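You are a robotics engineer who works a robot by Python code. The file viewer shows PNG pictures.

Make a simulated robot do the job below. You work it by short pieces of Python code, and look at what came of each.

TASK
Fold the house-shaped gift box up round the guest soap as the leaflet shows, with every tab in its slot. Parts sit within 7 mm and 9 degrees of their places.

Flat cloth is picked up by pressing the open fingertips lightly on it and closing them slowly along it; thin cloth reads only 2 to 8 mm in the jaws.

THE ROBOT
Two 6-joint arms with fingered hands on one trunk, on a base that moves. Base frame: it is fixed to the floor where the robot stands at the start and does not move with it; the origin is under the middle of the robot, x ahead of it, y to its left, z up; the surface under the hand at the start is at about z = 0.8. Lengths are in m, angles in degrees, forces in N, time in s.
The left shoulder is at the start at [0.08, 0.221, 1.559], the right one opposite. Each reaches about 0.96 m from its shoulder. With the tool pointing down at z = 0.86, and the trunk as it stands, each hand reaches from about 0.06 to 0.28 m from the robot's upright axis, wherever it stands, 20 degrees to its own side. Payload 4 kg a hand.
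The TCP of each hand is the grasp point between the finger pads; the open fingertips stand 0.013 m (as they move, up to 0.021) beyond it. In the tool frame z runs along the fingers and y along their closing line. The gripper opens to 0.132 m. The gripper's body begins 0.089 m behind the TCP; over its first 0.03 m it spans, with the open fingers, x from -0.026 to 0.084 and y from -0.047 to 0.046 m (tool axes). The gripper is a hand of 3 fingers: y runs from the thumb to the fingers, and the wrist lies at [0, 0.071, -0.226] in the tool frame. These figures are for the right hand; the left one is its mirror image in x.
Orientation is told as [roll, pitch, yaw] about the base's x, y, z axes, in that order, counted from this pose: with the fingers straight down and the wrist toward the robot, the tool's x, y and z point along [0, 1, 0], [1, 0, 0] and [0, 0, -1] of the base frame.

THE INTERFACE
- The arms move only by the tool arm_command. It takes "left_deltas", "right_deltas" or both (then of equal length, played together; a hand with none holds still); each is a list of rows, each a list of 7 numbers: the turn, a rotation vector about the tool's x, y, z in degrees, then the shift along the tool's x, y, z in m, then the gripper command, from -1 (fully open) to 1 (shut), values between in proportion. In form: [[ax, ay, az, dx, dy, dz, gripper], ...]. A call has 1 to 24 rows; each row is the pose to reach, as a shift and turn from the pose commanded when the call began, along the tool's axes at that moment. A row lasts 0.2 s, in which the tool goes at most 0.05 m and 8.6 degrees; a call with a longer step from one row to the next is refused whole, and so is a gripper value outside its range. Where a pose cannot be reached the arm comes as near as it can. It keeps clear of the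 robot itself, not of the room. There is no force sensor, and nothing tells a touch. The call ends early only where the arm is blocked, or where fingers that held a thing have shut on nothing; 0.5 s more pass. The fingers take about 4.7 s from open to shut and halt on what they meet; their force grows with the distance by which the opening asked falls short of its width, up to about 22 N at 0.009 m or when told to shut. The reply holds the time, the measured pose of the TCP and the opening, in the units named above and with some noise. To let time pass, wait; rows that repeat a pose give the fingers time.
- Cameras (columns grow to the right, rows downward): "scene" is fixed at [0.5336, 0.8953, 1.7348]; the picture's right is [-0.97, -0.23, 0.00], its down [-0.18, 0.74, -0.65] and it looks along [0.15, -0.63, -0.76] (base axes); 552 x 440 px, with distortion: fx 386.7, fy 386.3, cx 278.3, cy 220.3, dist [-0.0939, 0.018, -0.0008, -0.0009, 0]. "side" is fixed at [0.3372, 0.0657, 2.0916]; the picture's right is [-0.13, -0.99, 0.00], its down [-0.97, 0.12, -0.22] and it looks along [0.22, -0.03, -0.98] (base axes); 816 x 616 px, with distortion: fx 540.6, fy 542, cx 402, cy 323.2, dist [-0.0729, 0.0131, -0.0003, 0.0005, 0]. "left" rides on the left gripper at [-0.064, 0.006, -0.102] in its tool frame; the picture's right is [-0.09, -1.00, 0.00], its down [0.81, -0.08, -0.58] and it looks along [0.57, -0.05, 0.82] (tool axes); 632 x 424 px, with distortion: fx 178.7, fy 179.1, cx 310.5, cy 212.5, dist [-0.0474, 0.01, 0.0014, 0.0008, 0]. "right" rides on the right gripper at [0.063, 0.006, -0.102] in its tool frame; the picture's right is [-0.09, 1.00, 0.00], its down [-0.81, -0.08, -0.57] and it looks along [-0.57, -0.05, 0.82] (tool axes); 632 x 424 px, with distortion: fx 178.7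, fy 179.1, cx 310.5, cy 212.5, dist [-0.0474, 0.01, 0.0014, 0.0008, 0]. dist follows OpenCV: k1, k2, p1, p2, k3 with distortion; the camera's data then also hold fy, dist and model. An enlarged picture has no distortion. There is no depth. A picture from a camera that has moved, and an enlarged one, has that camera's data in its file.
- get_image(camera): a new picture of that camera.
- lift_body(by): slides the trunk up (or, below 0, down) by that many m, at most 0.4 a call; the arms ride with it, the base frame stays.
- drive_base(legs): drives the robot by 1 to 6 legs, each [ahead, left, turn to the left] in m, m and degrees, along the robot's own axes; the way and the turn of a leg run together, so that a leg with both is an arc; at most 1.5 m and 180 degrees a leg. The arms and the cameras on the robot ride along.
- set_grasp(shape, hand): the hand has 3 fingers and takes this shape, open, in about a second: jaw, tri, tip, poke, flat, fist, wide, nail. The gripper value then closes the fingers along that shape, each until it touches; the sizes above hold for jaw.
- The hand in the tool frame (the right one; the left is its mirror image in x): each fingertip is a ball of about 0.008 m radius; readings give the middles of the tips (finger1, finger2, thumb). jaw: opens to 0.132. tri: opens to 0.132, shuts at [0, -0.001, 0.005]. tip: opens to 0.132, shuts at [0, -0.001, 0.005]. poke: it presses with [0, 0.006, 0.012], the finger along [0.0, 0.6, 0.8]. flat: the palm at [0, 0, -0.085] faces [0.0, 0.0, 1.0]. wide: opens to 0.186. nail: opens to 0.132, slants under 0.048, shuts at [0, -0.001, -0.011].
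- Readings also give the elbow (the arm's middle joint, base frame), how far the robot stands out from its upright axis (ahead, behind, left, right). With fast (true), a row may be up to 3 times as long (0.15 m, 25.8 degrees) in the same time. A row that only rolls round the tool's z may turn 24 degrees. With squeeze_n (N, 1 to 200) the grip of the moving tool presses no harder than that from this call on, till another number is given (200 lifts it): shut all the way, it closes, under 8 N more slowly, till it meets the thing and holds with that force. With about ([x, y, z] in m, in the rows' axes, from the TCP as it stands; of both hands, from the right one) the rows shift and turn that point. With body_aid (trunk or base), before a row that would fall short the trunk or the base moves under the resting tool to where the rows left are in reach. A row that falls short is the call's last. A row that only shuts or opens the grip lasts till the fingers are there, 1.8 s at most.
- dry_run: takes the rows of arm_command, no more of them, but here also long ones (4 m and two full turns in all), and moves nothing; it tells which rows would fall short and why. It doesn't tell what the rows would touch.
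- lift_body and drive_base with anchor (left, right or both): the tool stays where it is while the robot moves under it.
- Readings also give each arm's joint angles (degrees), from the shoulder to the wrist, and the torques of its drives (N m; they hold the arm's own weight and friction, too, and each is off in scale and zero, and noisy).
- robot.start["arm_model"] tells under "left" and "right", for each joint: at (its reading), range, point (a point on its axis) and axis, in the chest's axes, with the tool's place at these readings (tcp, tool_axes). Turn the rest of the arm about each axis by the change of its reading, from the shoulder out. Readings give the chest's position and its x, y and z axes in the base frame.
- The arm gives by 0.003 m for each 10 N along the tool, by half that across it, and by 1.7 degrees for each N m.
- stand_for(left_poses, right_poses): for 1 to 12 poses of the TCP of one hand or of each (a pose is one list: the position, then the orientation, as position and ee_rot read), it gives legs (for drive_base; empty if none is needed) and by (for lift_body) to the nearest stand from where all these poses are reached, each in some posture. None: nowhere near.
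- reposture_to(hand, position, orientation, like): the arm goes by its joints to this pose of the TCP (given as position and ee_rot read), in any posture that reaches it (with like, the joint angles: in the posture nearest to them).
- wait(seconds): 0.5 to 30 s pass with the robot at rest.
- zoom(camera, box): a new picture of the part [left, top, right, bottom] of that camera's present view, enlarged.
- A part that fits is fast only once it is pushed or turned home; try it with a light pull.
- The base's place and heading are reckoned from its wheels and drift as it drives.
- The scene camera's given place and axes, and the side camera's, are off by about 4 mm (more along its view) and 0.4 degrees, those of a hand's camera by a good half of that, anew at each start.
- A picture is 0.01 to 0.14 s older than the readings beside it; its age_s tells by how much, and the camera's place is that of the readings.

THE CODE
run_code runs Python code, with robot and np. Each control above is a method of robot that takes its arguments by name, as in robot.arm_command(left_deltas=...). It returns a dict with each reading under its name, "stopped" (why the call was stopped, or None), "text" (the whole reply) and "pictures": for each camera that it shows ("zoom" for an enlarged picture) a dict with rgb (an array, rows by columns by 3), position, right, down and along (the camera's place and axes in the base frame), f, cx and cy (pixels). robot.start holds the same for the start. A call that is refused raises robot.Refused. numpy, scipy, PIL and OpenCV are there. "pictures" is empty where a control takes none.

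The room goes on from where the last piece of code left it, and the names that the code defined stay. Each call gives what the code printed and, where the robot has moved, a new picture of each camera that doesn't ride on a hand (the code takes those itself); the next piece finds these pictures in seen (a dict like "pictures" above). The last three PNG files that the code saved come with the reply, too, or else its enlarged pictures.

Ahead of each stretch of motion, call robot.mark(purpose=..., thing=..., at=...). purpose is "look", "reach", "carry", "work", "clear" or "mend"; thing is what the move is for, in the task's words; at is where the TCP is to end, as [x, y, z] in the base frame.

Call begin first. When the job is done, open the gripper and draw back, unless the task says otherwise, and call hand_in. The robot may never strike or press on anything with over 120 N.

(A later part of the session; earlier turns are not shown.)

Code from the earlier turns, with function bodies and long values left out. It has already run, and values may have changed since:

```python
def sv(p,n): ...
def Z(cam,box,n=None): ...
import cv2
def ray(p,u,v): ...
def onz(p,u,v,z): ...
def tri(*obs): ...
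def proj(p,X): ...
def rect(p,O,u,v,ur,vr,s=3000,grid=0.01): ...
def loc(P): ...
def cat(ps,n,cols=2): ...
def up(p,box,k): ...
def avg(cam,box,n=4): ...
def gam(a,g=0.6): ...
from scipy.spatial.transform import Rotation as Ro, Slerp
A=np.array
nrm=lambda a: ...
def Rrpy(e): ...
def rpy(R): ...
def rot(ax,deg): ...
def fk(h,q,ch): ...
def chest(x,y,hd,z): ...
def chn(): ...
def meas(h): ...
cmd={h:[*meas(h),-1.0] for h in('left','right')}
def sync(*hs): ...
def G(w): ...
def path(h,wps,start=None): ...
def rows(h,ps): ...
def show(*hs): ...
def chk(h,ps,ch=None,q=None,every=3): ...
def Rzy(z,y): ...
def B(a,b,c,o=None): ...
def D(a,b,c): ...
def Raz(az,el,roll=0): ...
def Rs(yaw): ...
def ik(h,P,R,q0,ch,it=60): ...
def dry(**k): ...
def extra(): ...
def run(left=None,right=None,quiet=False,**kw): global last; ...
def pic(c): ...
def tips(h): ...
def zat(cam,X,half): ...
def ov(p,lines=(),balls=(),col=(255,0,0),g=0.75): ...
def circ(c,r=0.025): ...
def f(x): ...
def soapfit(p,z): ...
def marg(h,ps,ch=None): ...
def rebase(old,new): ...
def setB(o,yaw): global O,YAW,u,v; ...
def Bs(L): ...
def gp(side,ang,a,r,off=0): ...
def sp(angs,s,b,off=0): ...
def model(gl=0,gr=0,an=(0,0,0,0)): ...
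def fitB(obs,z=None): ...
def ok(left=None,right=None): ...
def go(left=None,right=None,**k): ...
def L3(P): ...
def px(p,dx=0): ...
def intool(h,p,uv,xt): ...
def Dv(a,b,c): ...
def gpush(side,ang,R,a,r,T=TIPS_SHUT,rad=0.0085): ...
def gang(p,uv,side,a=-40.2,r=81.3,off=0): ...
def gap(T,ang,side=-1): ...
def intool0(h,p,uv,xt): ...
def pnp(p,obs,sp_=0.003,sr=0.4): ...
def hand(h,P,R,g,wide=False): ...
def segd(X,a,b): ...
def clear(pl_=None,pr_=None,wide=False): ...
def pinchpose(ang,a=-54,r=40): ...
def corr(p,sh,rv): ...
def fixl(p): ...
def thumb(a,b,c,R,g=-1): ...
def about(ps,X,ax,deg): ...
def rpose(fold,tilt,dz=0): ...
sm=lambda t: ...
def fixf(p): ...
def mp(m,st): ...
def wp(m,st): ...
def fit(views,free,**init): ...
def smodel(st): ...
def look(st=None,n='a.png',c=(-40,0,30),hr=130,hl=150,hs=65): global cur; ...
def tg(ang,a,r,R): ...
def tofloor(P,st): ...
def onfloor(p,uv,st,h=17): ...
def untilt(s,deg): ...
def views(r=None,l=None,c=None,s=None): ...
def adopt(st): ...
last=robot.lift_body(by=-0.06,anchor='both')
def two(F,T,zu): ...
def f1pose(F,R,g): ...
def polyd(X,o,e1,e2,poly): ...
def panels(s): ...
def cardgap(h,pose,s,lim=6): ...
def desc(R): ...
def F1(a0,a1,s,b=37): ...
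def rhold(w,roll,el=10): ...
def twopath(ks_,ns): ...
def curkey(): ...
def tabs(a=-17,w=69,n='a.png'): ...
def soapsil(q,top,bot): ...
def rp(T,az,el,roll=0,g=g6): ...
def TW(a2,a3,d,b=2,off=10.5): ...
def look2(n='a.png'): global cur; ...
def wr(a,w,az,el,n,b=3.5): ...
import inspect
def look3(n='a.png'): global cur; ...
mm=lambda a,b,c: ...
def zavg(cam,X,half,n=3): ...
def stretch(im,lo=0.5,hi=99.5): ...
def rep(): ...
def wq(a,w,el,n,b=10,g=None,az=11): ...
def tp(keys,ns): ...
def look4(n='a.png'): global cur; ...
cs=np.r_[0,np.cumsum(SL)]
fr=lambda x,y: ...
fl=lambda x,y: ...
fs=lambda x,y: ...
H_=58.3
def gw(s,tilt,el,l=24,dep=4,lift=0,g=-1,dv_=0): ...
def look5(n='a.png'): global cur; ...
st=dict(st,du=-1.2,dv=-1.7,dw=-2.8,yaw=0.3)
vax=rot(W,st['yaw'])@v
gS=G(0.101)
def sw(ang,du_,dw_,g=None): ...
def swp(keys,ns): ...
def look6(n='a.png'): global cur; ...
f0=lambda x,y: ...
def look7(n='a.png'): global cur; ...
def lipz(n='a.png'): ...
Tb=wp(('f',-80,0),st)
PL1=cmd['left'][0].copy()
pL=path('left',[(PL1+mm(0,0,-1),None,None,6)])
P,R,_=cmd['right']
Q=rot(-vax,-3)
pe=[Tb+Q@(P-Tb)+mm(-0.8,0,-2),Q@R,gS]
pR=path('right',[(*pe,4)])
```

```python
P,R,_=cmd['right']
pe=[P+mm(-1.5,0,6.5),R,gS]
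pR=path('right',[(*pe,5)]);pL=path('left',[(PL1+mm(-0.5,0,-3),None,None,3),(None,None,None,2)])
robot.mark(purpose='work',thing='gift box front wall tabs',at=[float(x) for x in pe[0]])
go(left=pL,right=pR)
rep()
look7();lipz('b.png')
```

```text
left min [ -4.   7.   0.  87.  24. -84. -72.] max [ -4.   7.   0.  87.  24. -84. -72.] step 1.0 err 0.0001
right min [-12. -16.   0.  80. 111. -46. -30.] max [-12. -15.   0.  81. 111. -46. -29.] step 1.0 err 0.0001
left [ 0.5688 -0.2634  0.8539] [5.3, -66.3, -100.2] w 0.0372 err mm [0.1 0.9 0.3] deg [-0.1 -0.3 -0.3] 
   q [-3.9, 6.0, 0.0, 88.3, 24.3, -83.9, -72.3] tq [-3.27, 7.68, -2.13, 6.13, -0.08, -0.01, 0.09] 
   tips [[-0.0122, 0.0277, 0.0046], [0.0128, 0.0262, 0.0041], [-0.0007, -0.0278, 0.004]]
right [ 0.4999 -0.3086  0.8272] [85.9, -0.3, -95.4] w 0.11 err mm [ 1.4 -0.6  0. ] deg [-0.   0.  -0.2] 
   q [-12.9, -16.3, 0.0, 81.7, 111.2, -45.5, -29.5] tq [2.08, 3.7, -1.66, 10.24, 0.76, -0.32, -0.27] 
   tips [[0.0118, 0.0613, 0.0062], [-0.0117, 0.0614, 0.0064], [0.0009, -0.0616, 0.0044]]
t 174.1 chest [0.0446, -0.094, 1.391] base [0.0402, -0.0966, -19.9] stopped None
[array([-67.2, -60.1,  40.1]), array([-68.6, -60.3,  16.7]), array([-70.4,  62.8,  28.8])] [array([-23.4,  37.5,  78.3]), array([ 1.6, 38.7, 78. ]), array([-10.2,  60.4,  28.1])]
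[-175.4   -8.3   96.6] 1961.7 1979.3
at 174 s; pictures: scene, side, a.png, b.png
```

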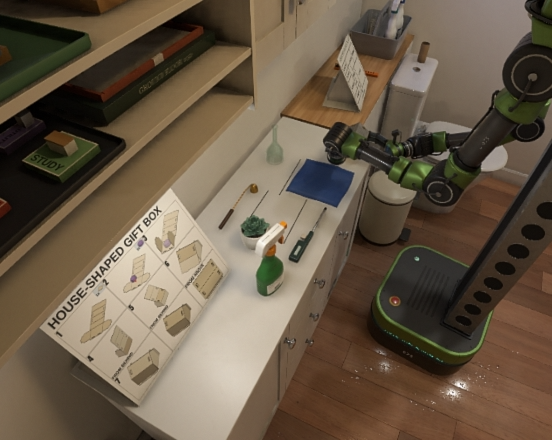

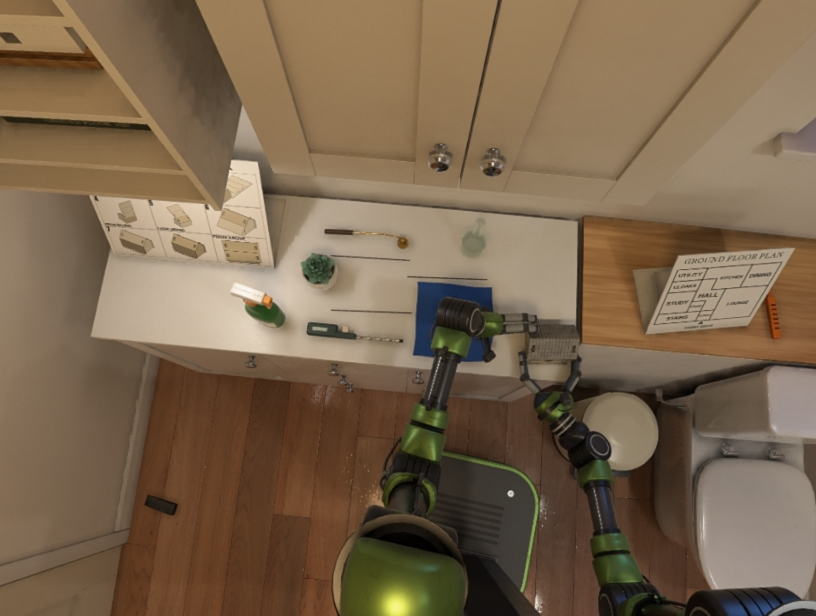

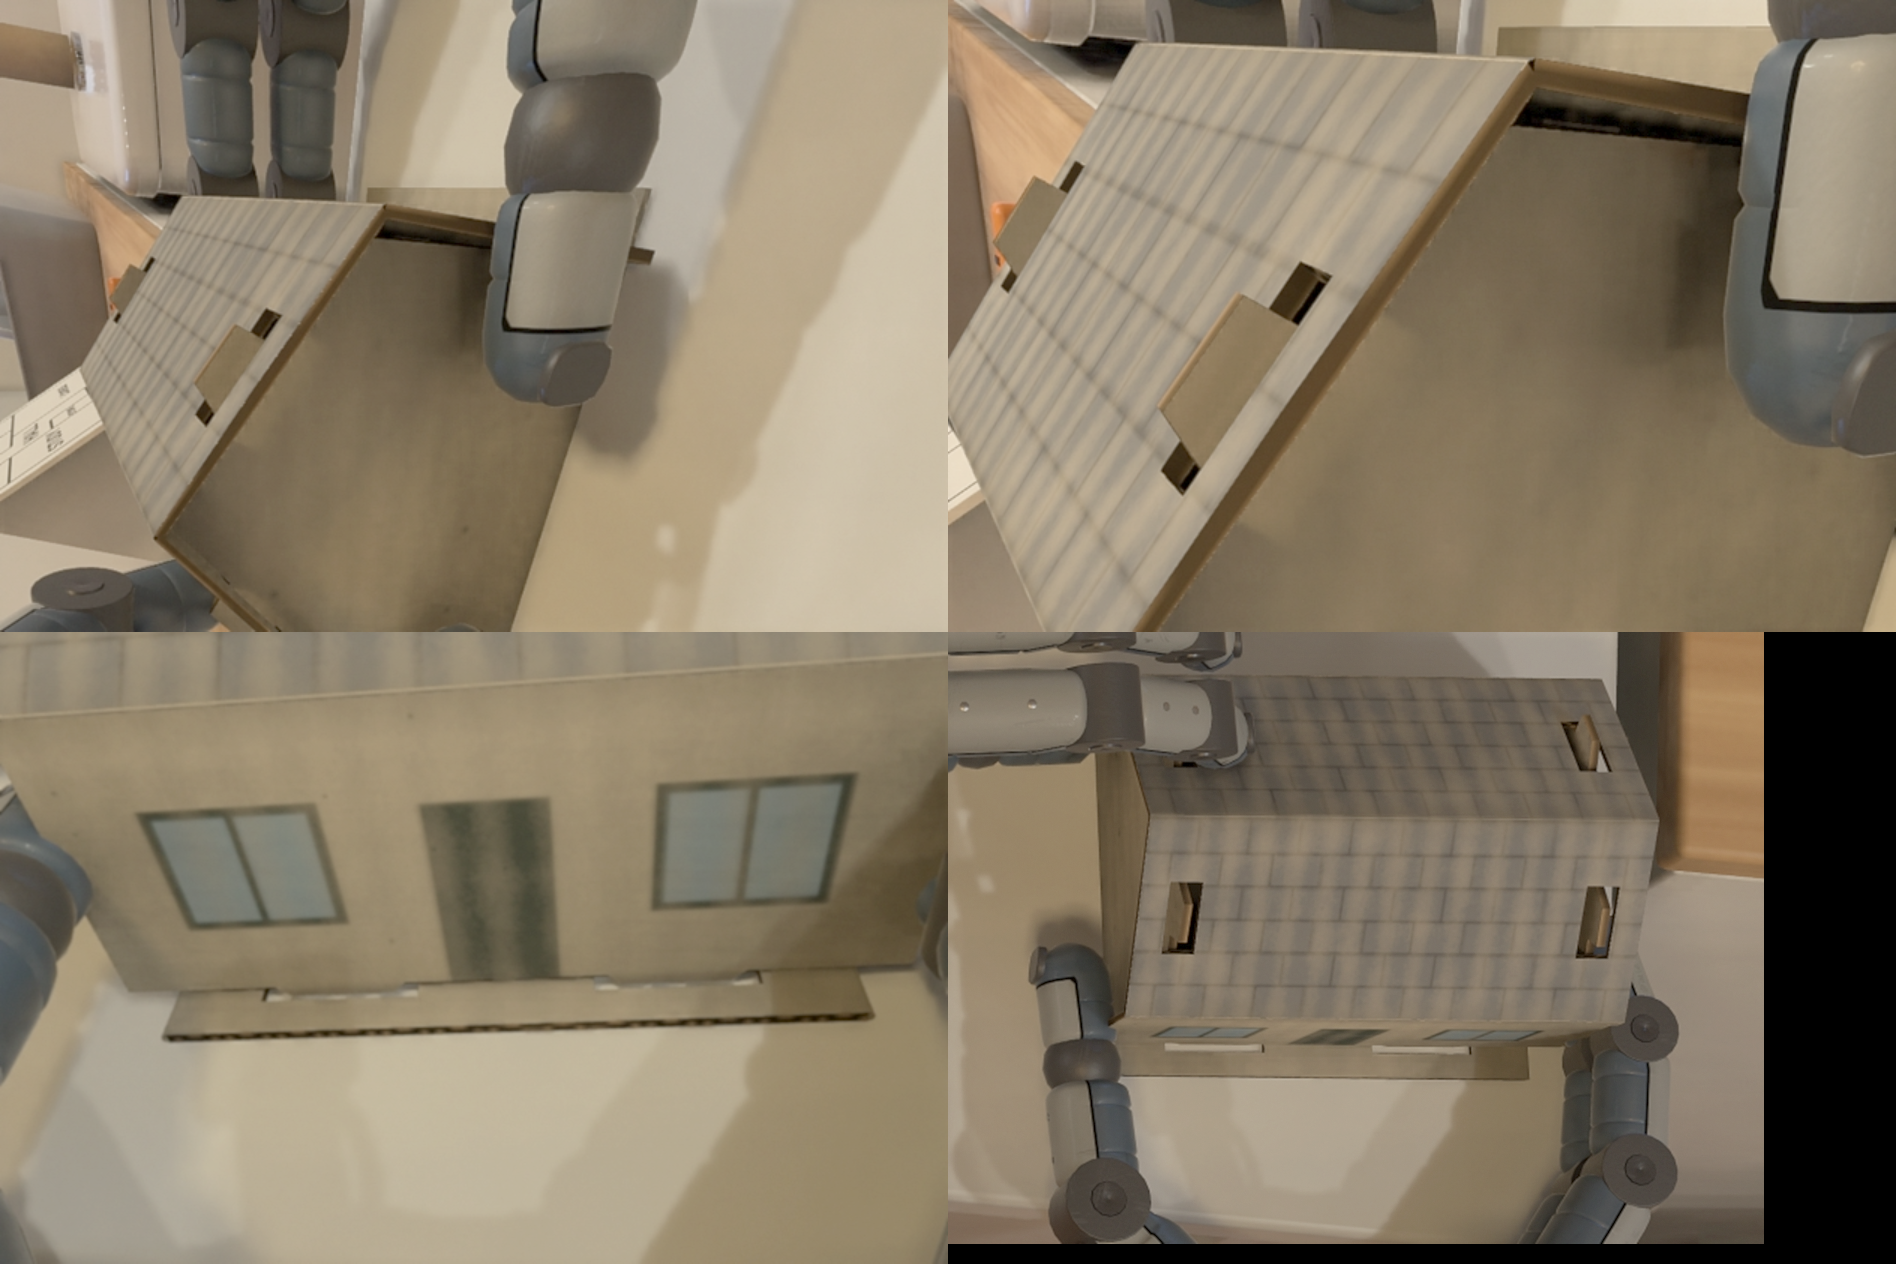

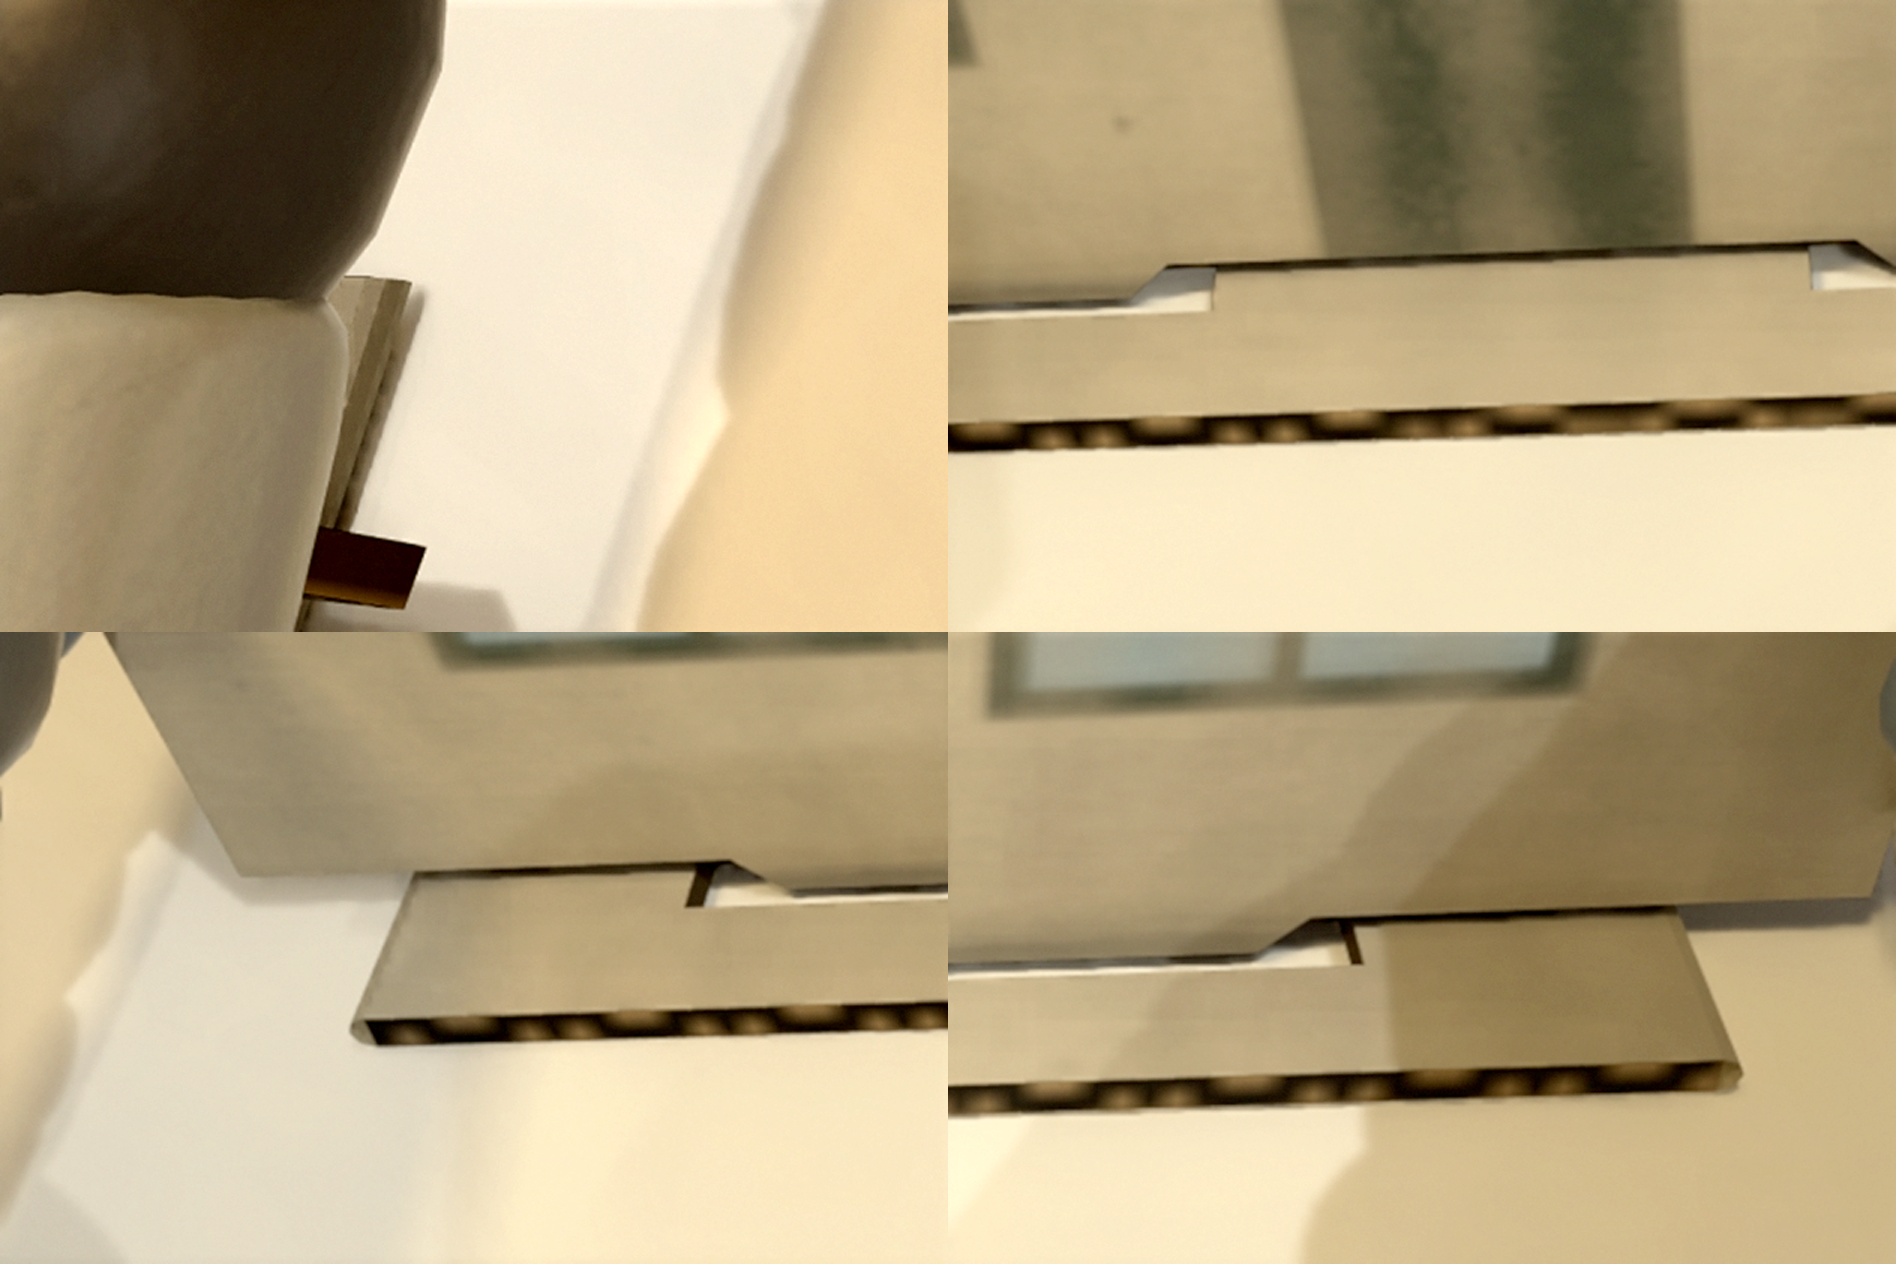

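```python
P,R,_=cmd['right']
pe=[P+mm(-0.5,0,3.2),R,gS]
pR=path('right',[(*pe,3)]);pL=path('left',[(PL1+mm(-0.5,0,-4.3),None,None,3)])
robot.mark(purpose='work',thing='gift box front wall tabs',at=[float(x) for x in pe[0]])
go(left=pL,right=pR)
rep()
look7();lipz('b.png')
```

```text
left min [ -4.   7.   0.  87.  24. -84. -72.] max [ -4.   7.   0.  87.  24. -83. -72.] step 1.0 err 0.0001
right min [-12. -16.   0.  82. 110. -46. -29.] max [-12. -16.   0.  82. 110. -46. -28.] step 1.0 err 0.0001
left [ 0.5686 -0.2634  0.8538] [4.9, -66.3, -99.7] w 0.039 err mm [-0.1  0.9  1.5] deg [-0.1 -0.1 -0.1] 
   q [-3.9, 6.0, 0.0, 88.2, 24.4, -83.9, -72.3] tq [-3.42, 7.84, -2.0, 5.27, -0.22, -0.21, -0.12] 
   tips [[-0.0122, 0.0277, 0.0046], [0.0128, 0.0262, 0.0041], [-0.0007, -0.0278, 0.004]]
right [ 0.4978 -0.3069  0.8294] [85.9, -0.4, -95.5] w 0.1099 err mm [-0.2  1.1 -1. ] deg [-0.1  0.  -0.3] 
   q [-13.3, -16.7, 0.0, 82.4, 111.2, -44.9, -29.3] tq [0.49, 3.68, -1.61, 12.78, 0.88, -0.66, -0.45] 
   tips [[0.0116, 0.061, 0.0051], [-0.0117, 0.0614, 0.0064], [0.0009, -0.0616, 0.0044]]
t 175.3 chest [0.0447, -0.0942, 1.391] base [0.0401, -0.0966, -19.9] stopped None
[array([-70.6, -58.3,  42.3]), array([-71. , -58.8,  19. ]), array([-72.6,  64.2,  30.9])] [array([-23.5,  37.4,  78.2]), array([ 1.5, 38.7, 77.9]), array([-10.5,  60.4,  28. ])]
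[-174.    -6.6   98.2] 1957.3 2009.5
at 175 s; pictures: scene, side, a.png, b.png
```

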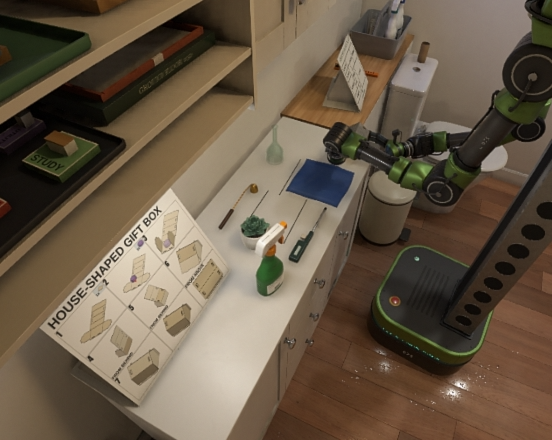

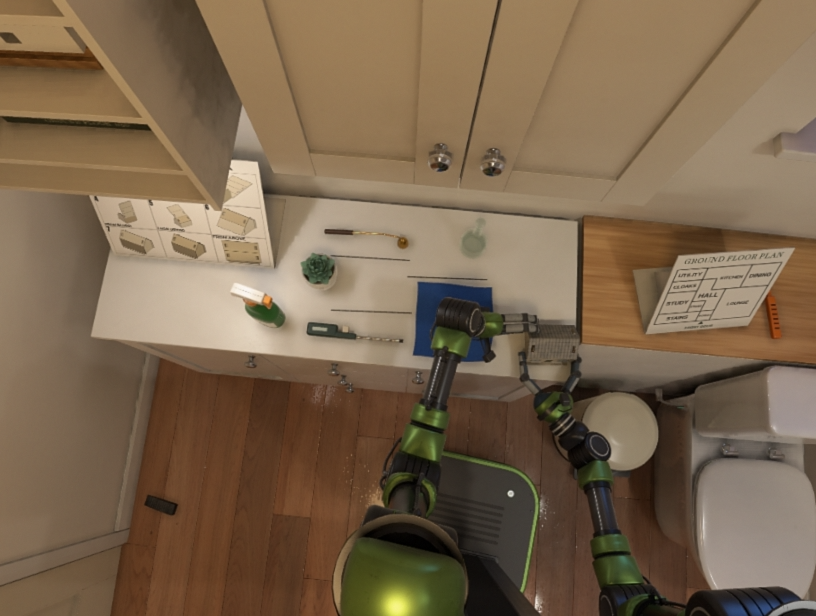

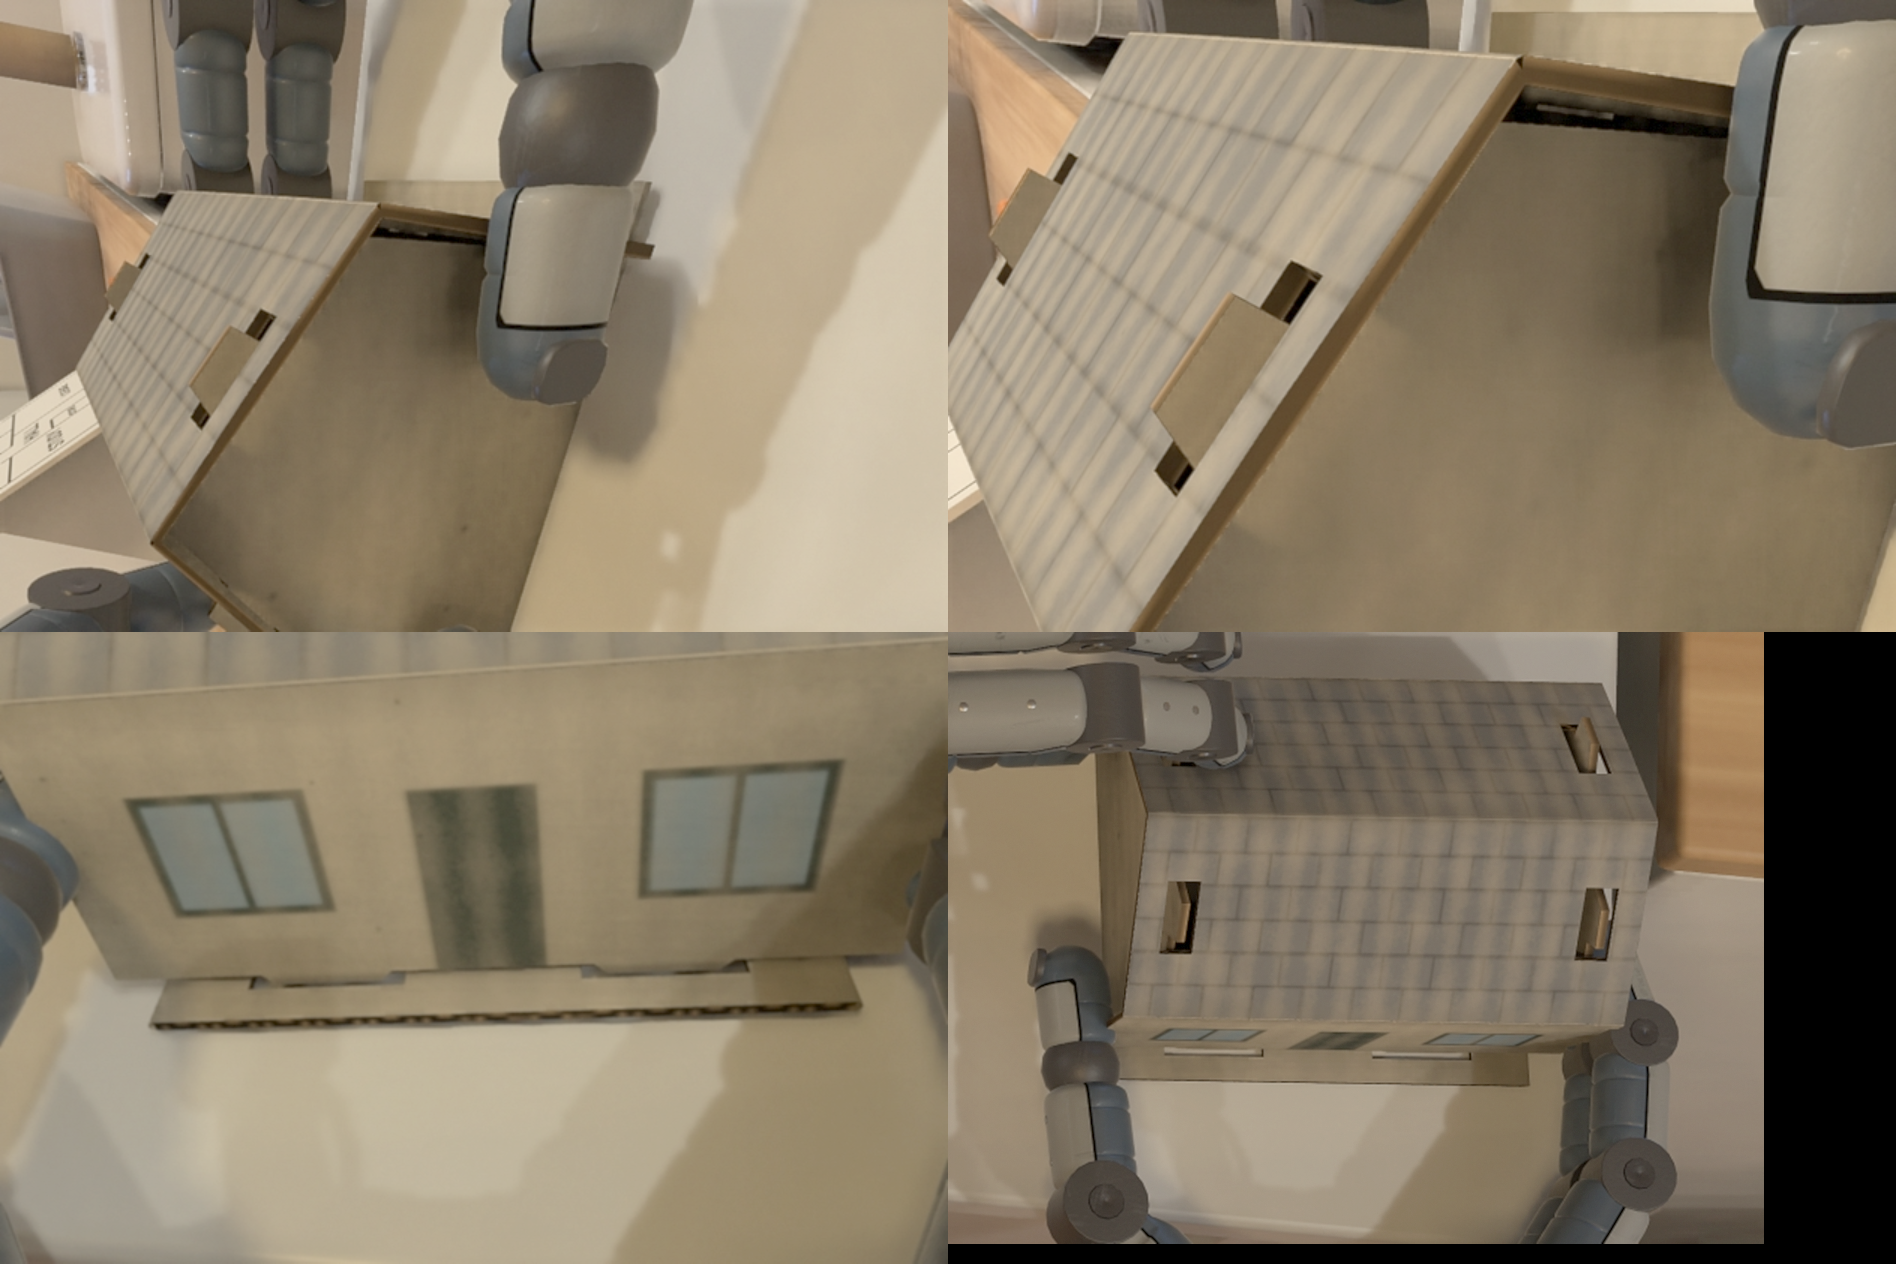

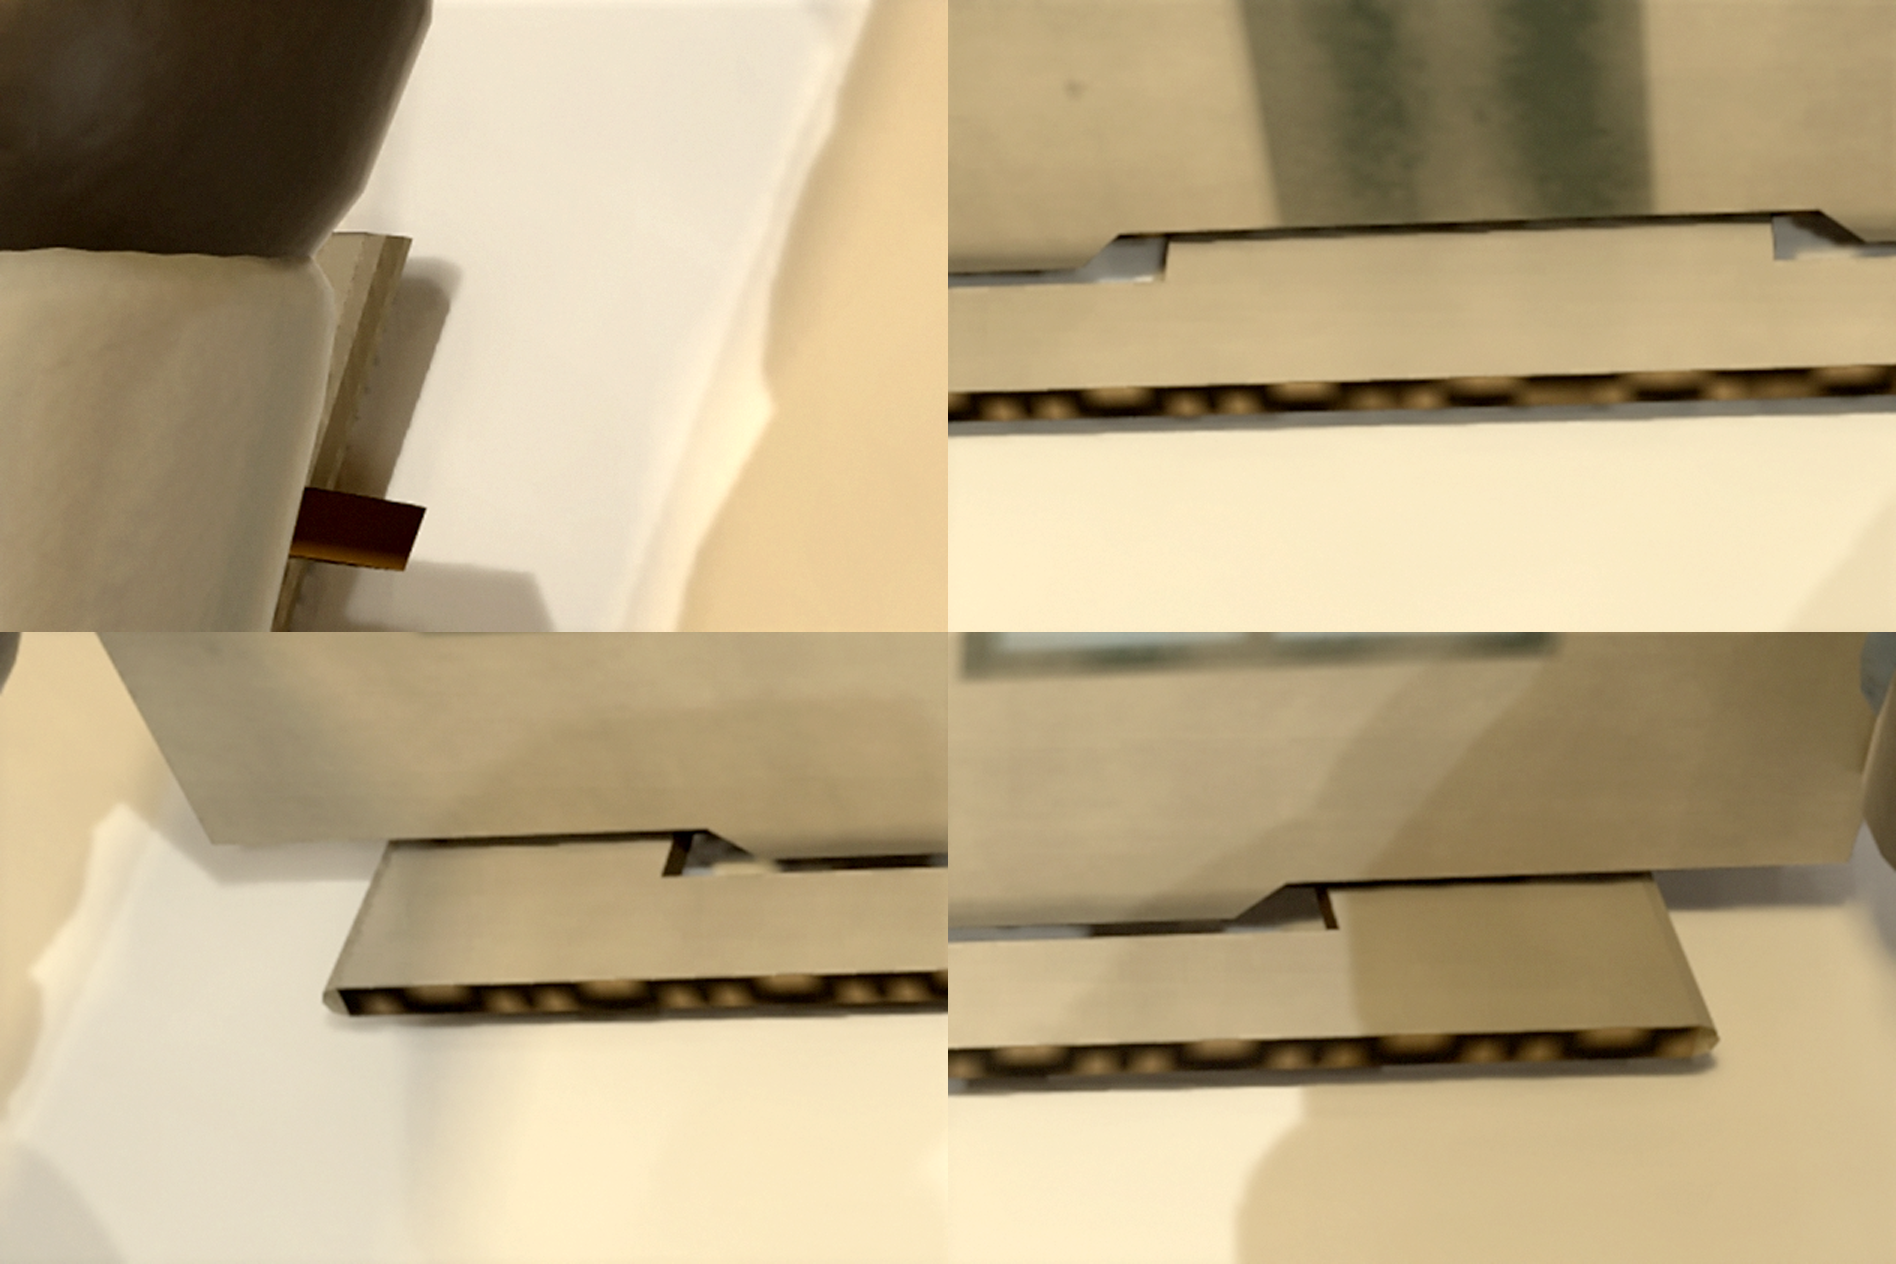

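```python
st=dict(st,yaw=-2.0,du=-1.5,dv=-3.5,a0=90.5,a1=49.5,a2=79,a3=52)
def roofp(s,off,l=32,g=G(0.052)):
    X=wp(('s',cs[2]+l,0,2+8+off),s);R=Raz(s['yaw'],51,90);R=rot(R[:,0],-0.7)@R
    return [X-R@A([0,0,0.0045]),R,g]
P,R,_=cmd['right'];go_=G(0.128)
P1=P+mm(0,0,-3);pp=roofp(st,12)
print('tips to roof',cardgap('right',pp,st,14))
Rm=Slerp([0,1],Ro.from_matrix([R,pp[1]]))(0.6).as_matrix()
a=path('right',[(P1,R,gS,2)]);a+=[[P1,R,go_]]
pR=a+path('right',[(P1+mm(-26,0,6),rot(vax,4)@R,go_,3),(B(-103,-1,68),Rm,G(0.089),7),(*pp,7)],start=a[-1])
pL=path('left',[(PL1+mm(-0.5,0,-5),None,None,2)])
clear(pL,pR)
for i,p in enumerate(pR): print(i,cardgap('right',p,st,10))
print(ok(pL,pR))
```

```text
tips to roof {'roof2:th0': 10, 'roof2:f10': 11, 'roof2:f20': 11, 'front:f20': 12, 'gl:th0': 12, 'gr:f10': 12}
{'left table': (14.4, 'th2', 1), 'left flask': (164.6, 'flange', 1), 'right table': (-28.1, 'wrist', 2), 'right flask': (256.6, 'th0', 2), 'sign': (180.5, 'f20', 2), 'hands': (37.9, 'f10/th0', 19)}
0 {'roof2:f10': 2, 'roof2:f11': 7, 'front:th0': -7, 'front:th1': 2, 'front:f10': -7, 'front:f11': 4, 'front:f20': -7, 'front:f21': 6, 'gl:th0': -2, 'gl:th1': 6, 'gr:f10': 0, 'gr:f11': 9, 'gr:f20': -1, 'gr:f21': 10}
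1 {'roof2:f10': 4, 'roof2:f11': 8, 'front:th0': -7, 'front:th1': 2, 'front:f10': -7, 'front:f11': 4, 'front:f20': -7, 'front:f21': 6, 'gl:th0': -2, 'gl:th1': 6, 'gr:f10': 0, 'gr:f11': 9, 'gr:f20': -1, 'gr:f21': 10}
2 {'roof2:f10': 8, 'roof2:f11': 10, 'front:th0': 2, 'front:th1': 4, 'front:f10': 2, 'front:f11': 6, 'front:f20': 3, 'front:f21': 8}
3 {'roof2:f10': 10, 'front:th0': 5, 'front:f10': 5, 'front:f20': 6}
4 {'front:f10': 9}
5 {}
6 {'front:f10': 9}
7 {'roof2:f10': 8, 'front:f10': 7}
8 {'roof2:f10': 7, 'front:th0': 10, 'front:f10': 7}
9 {'roof2:th0': 9, 'roof2:f10': 8, 'front:th0': 9, 'front:f10': 9}
10 {'roof2:th0': 9, 'front:th0': 9}
11 {}
12 {}
13 {}
14 {}
15 {}
16 {}
17 {}
18 {}
19 {'roof2:th0': 10}
left min [ -4.   7.   0.  87.  24. -83. -72.] max [ -4.   7.   0.  87.  24. -83. -72.] step 1.0 err 0.0001
right min [-15. -23.   0.  81.  41. -69. -29.] max [-12. -12.   0. 116. 111. -41.  75.] step 10.0 err 0.0001
True
at 175 s; pictures: scene, side
```

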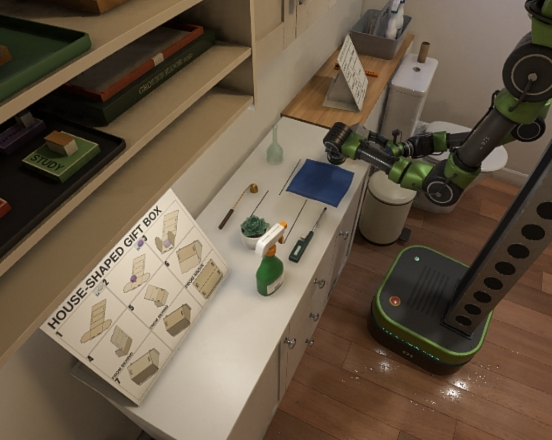

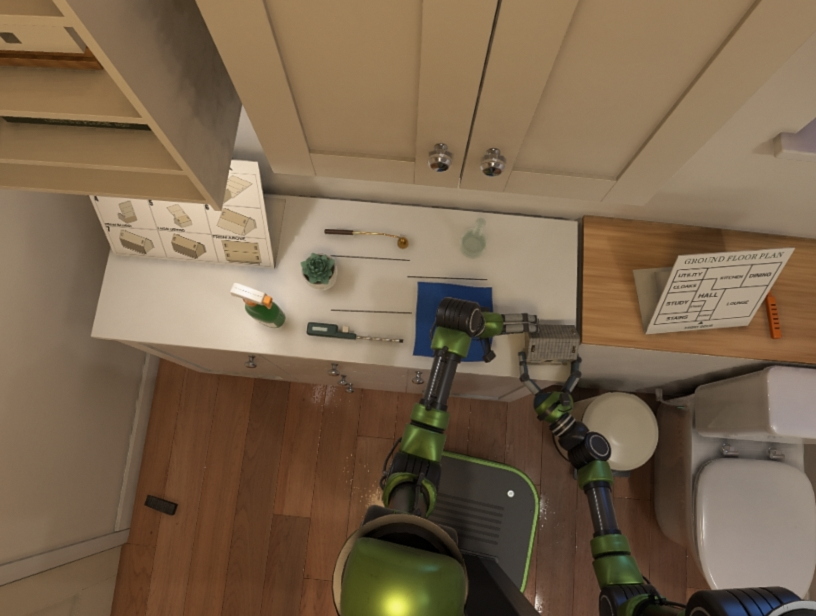

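```python
def mk(az,el1,el2,X2):
    return a+path('right',[(P1+mm(-24,0,6),Raz(0.3,el1,90),go_,3),(B(*X2),Raz(az,el2,90),G(0.095),6),(*pp,8)],start=a[-1])
for args in [(0,4,8,(-97,-1,72)),(0,4,5,(-94,-1,78)),(0,4,14,(-94,-1,76)),(5,6,25,(-101,-1,72))]:
    p=mk(*args);print(args,min(min(list(cardgap('right',q,st,12).values())+[12]) for q in p[5:]));marg('right',p)
```

```text
(0, 4, 8, (-97, -1, 72)) 5
right min [-15. -23.   0.  81.  41. -69. -30.] max [-12. -12.   0. 115. 111. -40.  75.] step 14.0 err 0.0001
(0, 4, 5, (-94, -1, 78)) 3
right min [-15. -23.   0.  81.  41. -69. -30.] max [-12. -12.   0. 115. 111. -40.  75.] step 15.0 err 0.0001
(0, 4, 14, (-94, -1, 76)) 4
right min [-15. -23.   0.  81.  41. -69. -30.] max [-12. -12.   0. 115. 111. -41.  75.] step 12.0 err 0.0001
(5, 6, 25, (-101, -1, 72)) 5
right min [-15. -23.   0.  81.  41. -69. -29.] max [ -9. -12.   0. 115. 111. -44.  75.] step 9.0 err 0.0002
at 175 s; pictures: none, as the robot has not moved
```

```python
pR=a+path('right',[(P1+mm(-25,0,6),Raz(0.5,7,90),go_,3),(B(-102,-1,69),Raz(4,31,90),G(0.089),7),(*pp,7)],start=a[-1])
print([min(list(cardgap('right',q,st,12).values())+[12]) for q in pR])
assert ok(pL,pR)
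robot.mark(purpose='clear',thing='gift box front wall',at=[float(x) for x in P1])
run(left=pL,right=pR[:3],quiet=True);print(last['right_gripper_width'])
assert last['right_gripper_width']>0.122
robot.mark(purpose='reach',thing='gift box front roof',at=[float(x) for x in pp[0]])
run(right=pR[3:])
rep()
def look8(n='a.png'):
    global cur
    cur=dict(l=zat('left',B(-65,55,35),135),l1=zat('left',B(-68,55,58),70),s=fixf(zat('side',B(-55,0,40),40)),l2=zat('left',B(-85,55,10),50))
    cat([cv2.resize(gam(cur[k]['rgb'],.65),None,fx=1.5,fy=1.5) for k in('l','l1','l2')]+[gam(cur['s']['rgb'],.7)],n)
look8()
```

```text
[-7, -7, 2, 5, 9, 11, 8, 5, 4, 6, 9, 9, 10, 12, 12, 12, 12, 12, 12, 10]
left min [ -4.   7.   0.  87.  24. -83. -72.] max [ -4.   7.   0.  87.  24. -83. -72.] step 1.0 err 0.0001
right min [-15. -23.   0.  81.  41. -69. -29.] max [-10. -12.   0. 115. 111. -44.  75.] step 10.0 err 0.0001
0.1298
right [ 0.4921 -0.3072  0.8813] [38.9, -0.3, -98.8] w 0.0408 err mm [-0.3  0.2 -1.5] deg [ 0.3  0.1 -0.4] 
   q [-15.3, -12.2, 0.0, 115.5, 40.7, -68.0, 75.9] tq [1.42, 4.84, -2.11, 9.87, 0.64, 0.4, -0.24] 
   tips [[0.0124, 0.0263, 0.0035], [-0.0117, 0.0244, 0.0032], [-0.0001, -0.0212, -0.0006]]
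t 182.3 chest [0.0446, -0.0938, 1.391] base [0.0401, -0.0966, -19.9] stopped None
[array([-70.7, -26.2,  87.8]), array([-89.6, -24.1,  72.9]), array([-82.3,  21.4,  82.9])] [array([-24.5,  39.7,  73.4]), array([ 0.2, 40.7, 76.3]), array([-12.6,  61.7,  26.3])]
at 182 s; pictures: scene, side, a.png
```

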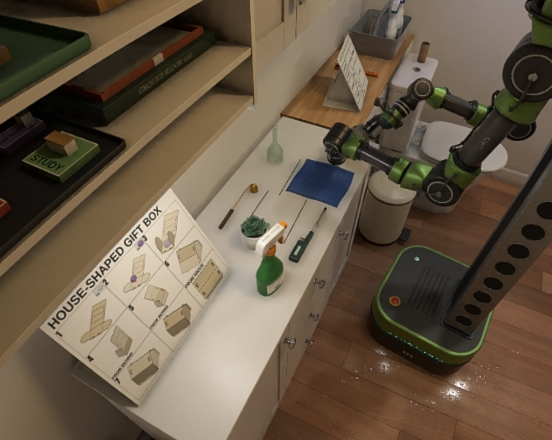

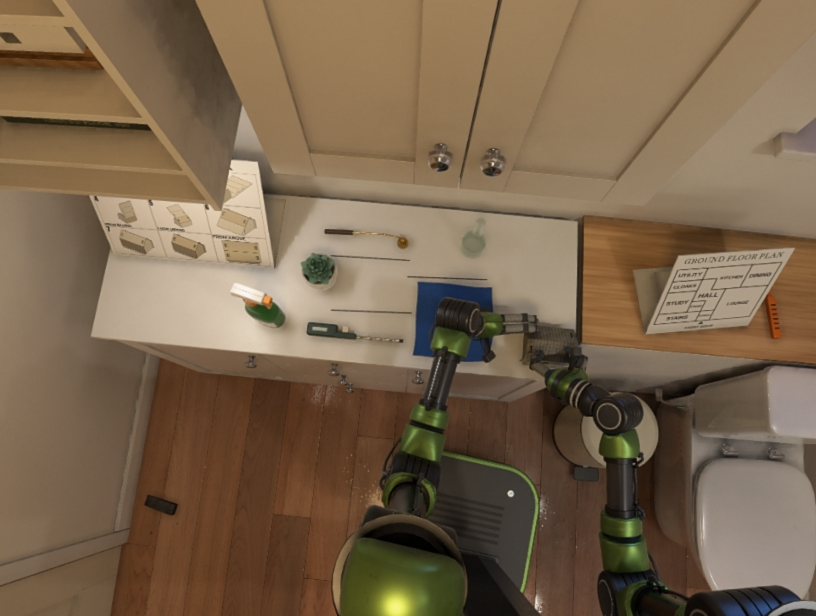

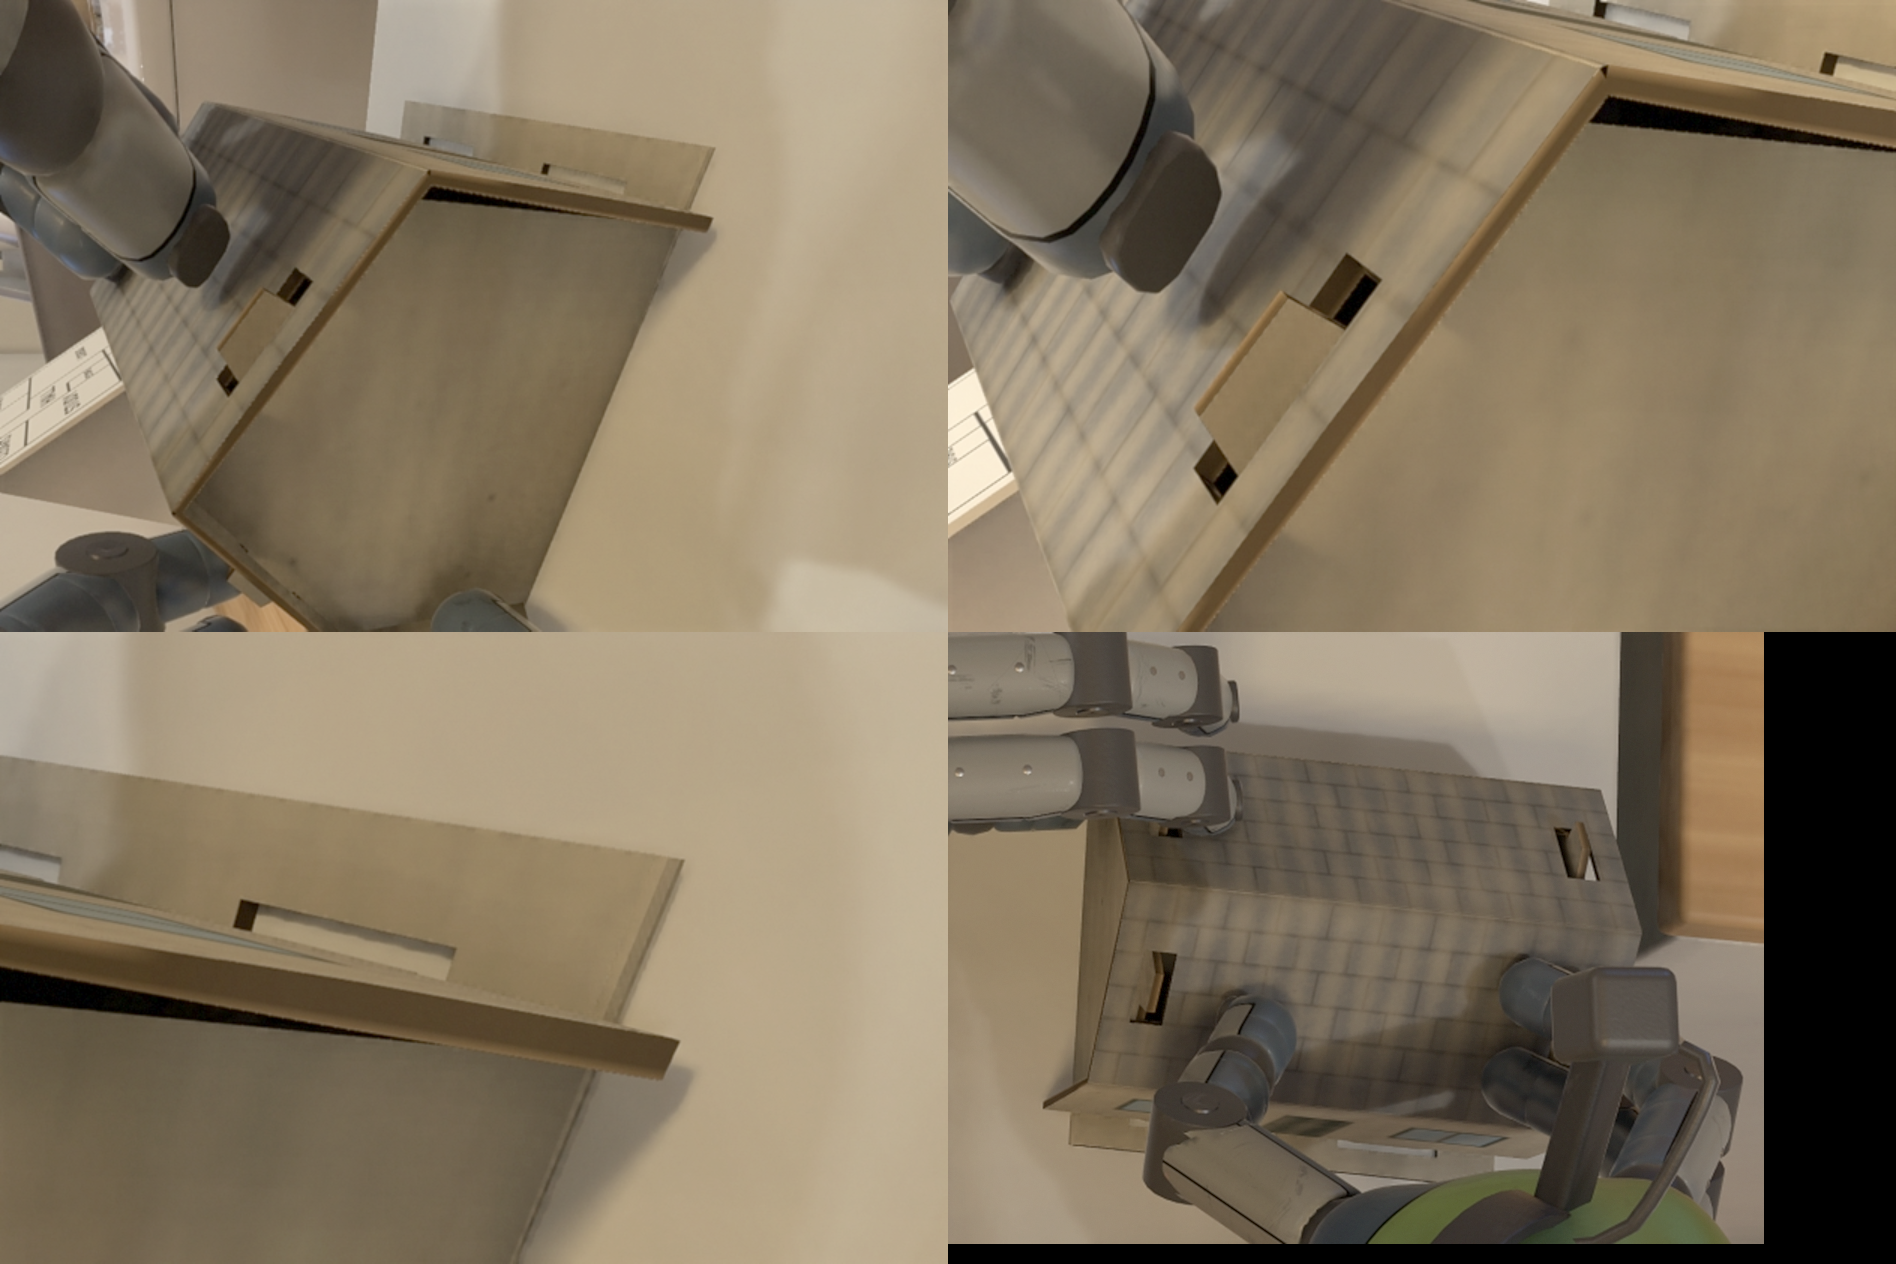

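```python
t_=2.0
vl=[(('s',cs[4],H_,t_),f0(714,217)),(('s',cs[3],H_,t_),f0(429,170)),(('s',cs[3],-H_,t_),f0(200,103)),(('s',cs[2]+.01,H_,t_),f0(173,512)),(('s',cs[2]+.01,-H_,t_),f0(89,290)),(('f',-88.4,50.7),f0(708,147)),(('f',-88.4,-50.7),f0(405,100))]
vs=[(('s',cs[4],H_,t_),fs(1043,1108)),(('s',cs[3],H_,t_),fs(1089,1082)),(('s',cs[2]+.01,H_,t_),fs(1130,883)),(('s',cs[2]+.01,-H_,t_),fs(1640,933)),(('s',cs[1]+.01,-H_,t_),fs(1600,789)),(('f',-88.4,50.7),fs(1074,1145))]
s5=fit([(fixl(cur['l']),vl),(cur['s'],vs)],['du','dv','yaw','a2','a3'],**st)
T=tips('right');print([np.round(tofloor(t,s5),1) for t in T],[np.round(tofloor(t,s5),1) for t in tips('left')])
pn=panels(s5)['roof2'];nn=np.cross(pn[1],pn[2]);print(nn,[round(float((tofloor(t,s5)-pn[0])@nn),1) for t in T])
pr=pic('right');pl=pic('left')
cat([cv2.resize(ov(pr,smodel(s5),T),None,fx=1.5,fy=1.5),cv2.resize(ov(pl,[],T),None,fx=1.5,fy=1.5)],'a.png')
```

```text
{'du': -9.5, 'dv': -3.8, 'yaw': -7.6, 'a2': 78.7, 'a3': 53.9}
res [ 0  0 -3  0 -1  0  1 -4 -1  0  2  0  2  1  0  0  0  0 -1  1  1  1  1 -5 -3 -1]
cams [ 0.6 -0.4 -2.2  0.4 -0.2  0.2 -0.6  0.4  1.8  0.  -0.1 -0.2]
[array([-59.9, -31.6,  87.8]), array([-78.9, -31.4,  72.9]), array([-76.1,  14.7,  82.9])] [array([-20.3,  38.4,  73.4]), array([ 4.2, 41.9, 76.3]), array([-10.5,  61.5,  26.3])]
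[ 0.625   0.     -0.7806] [-14.7, -14.9, -20.9]
at 182 s; pictures: a.png
```

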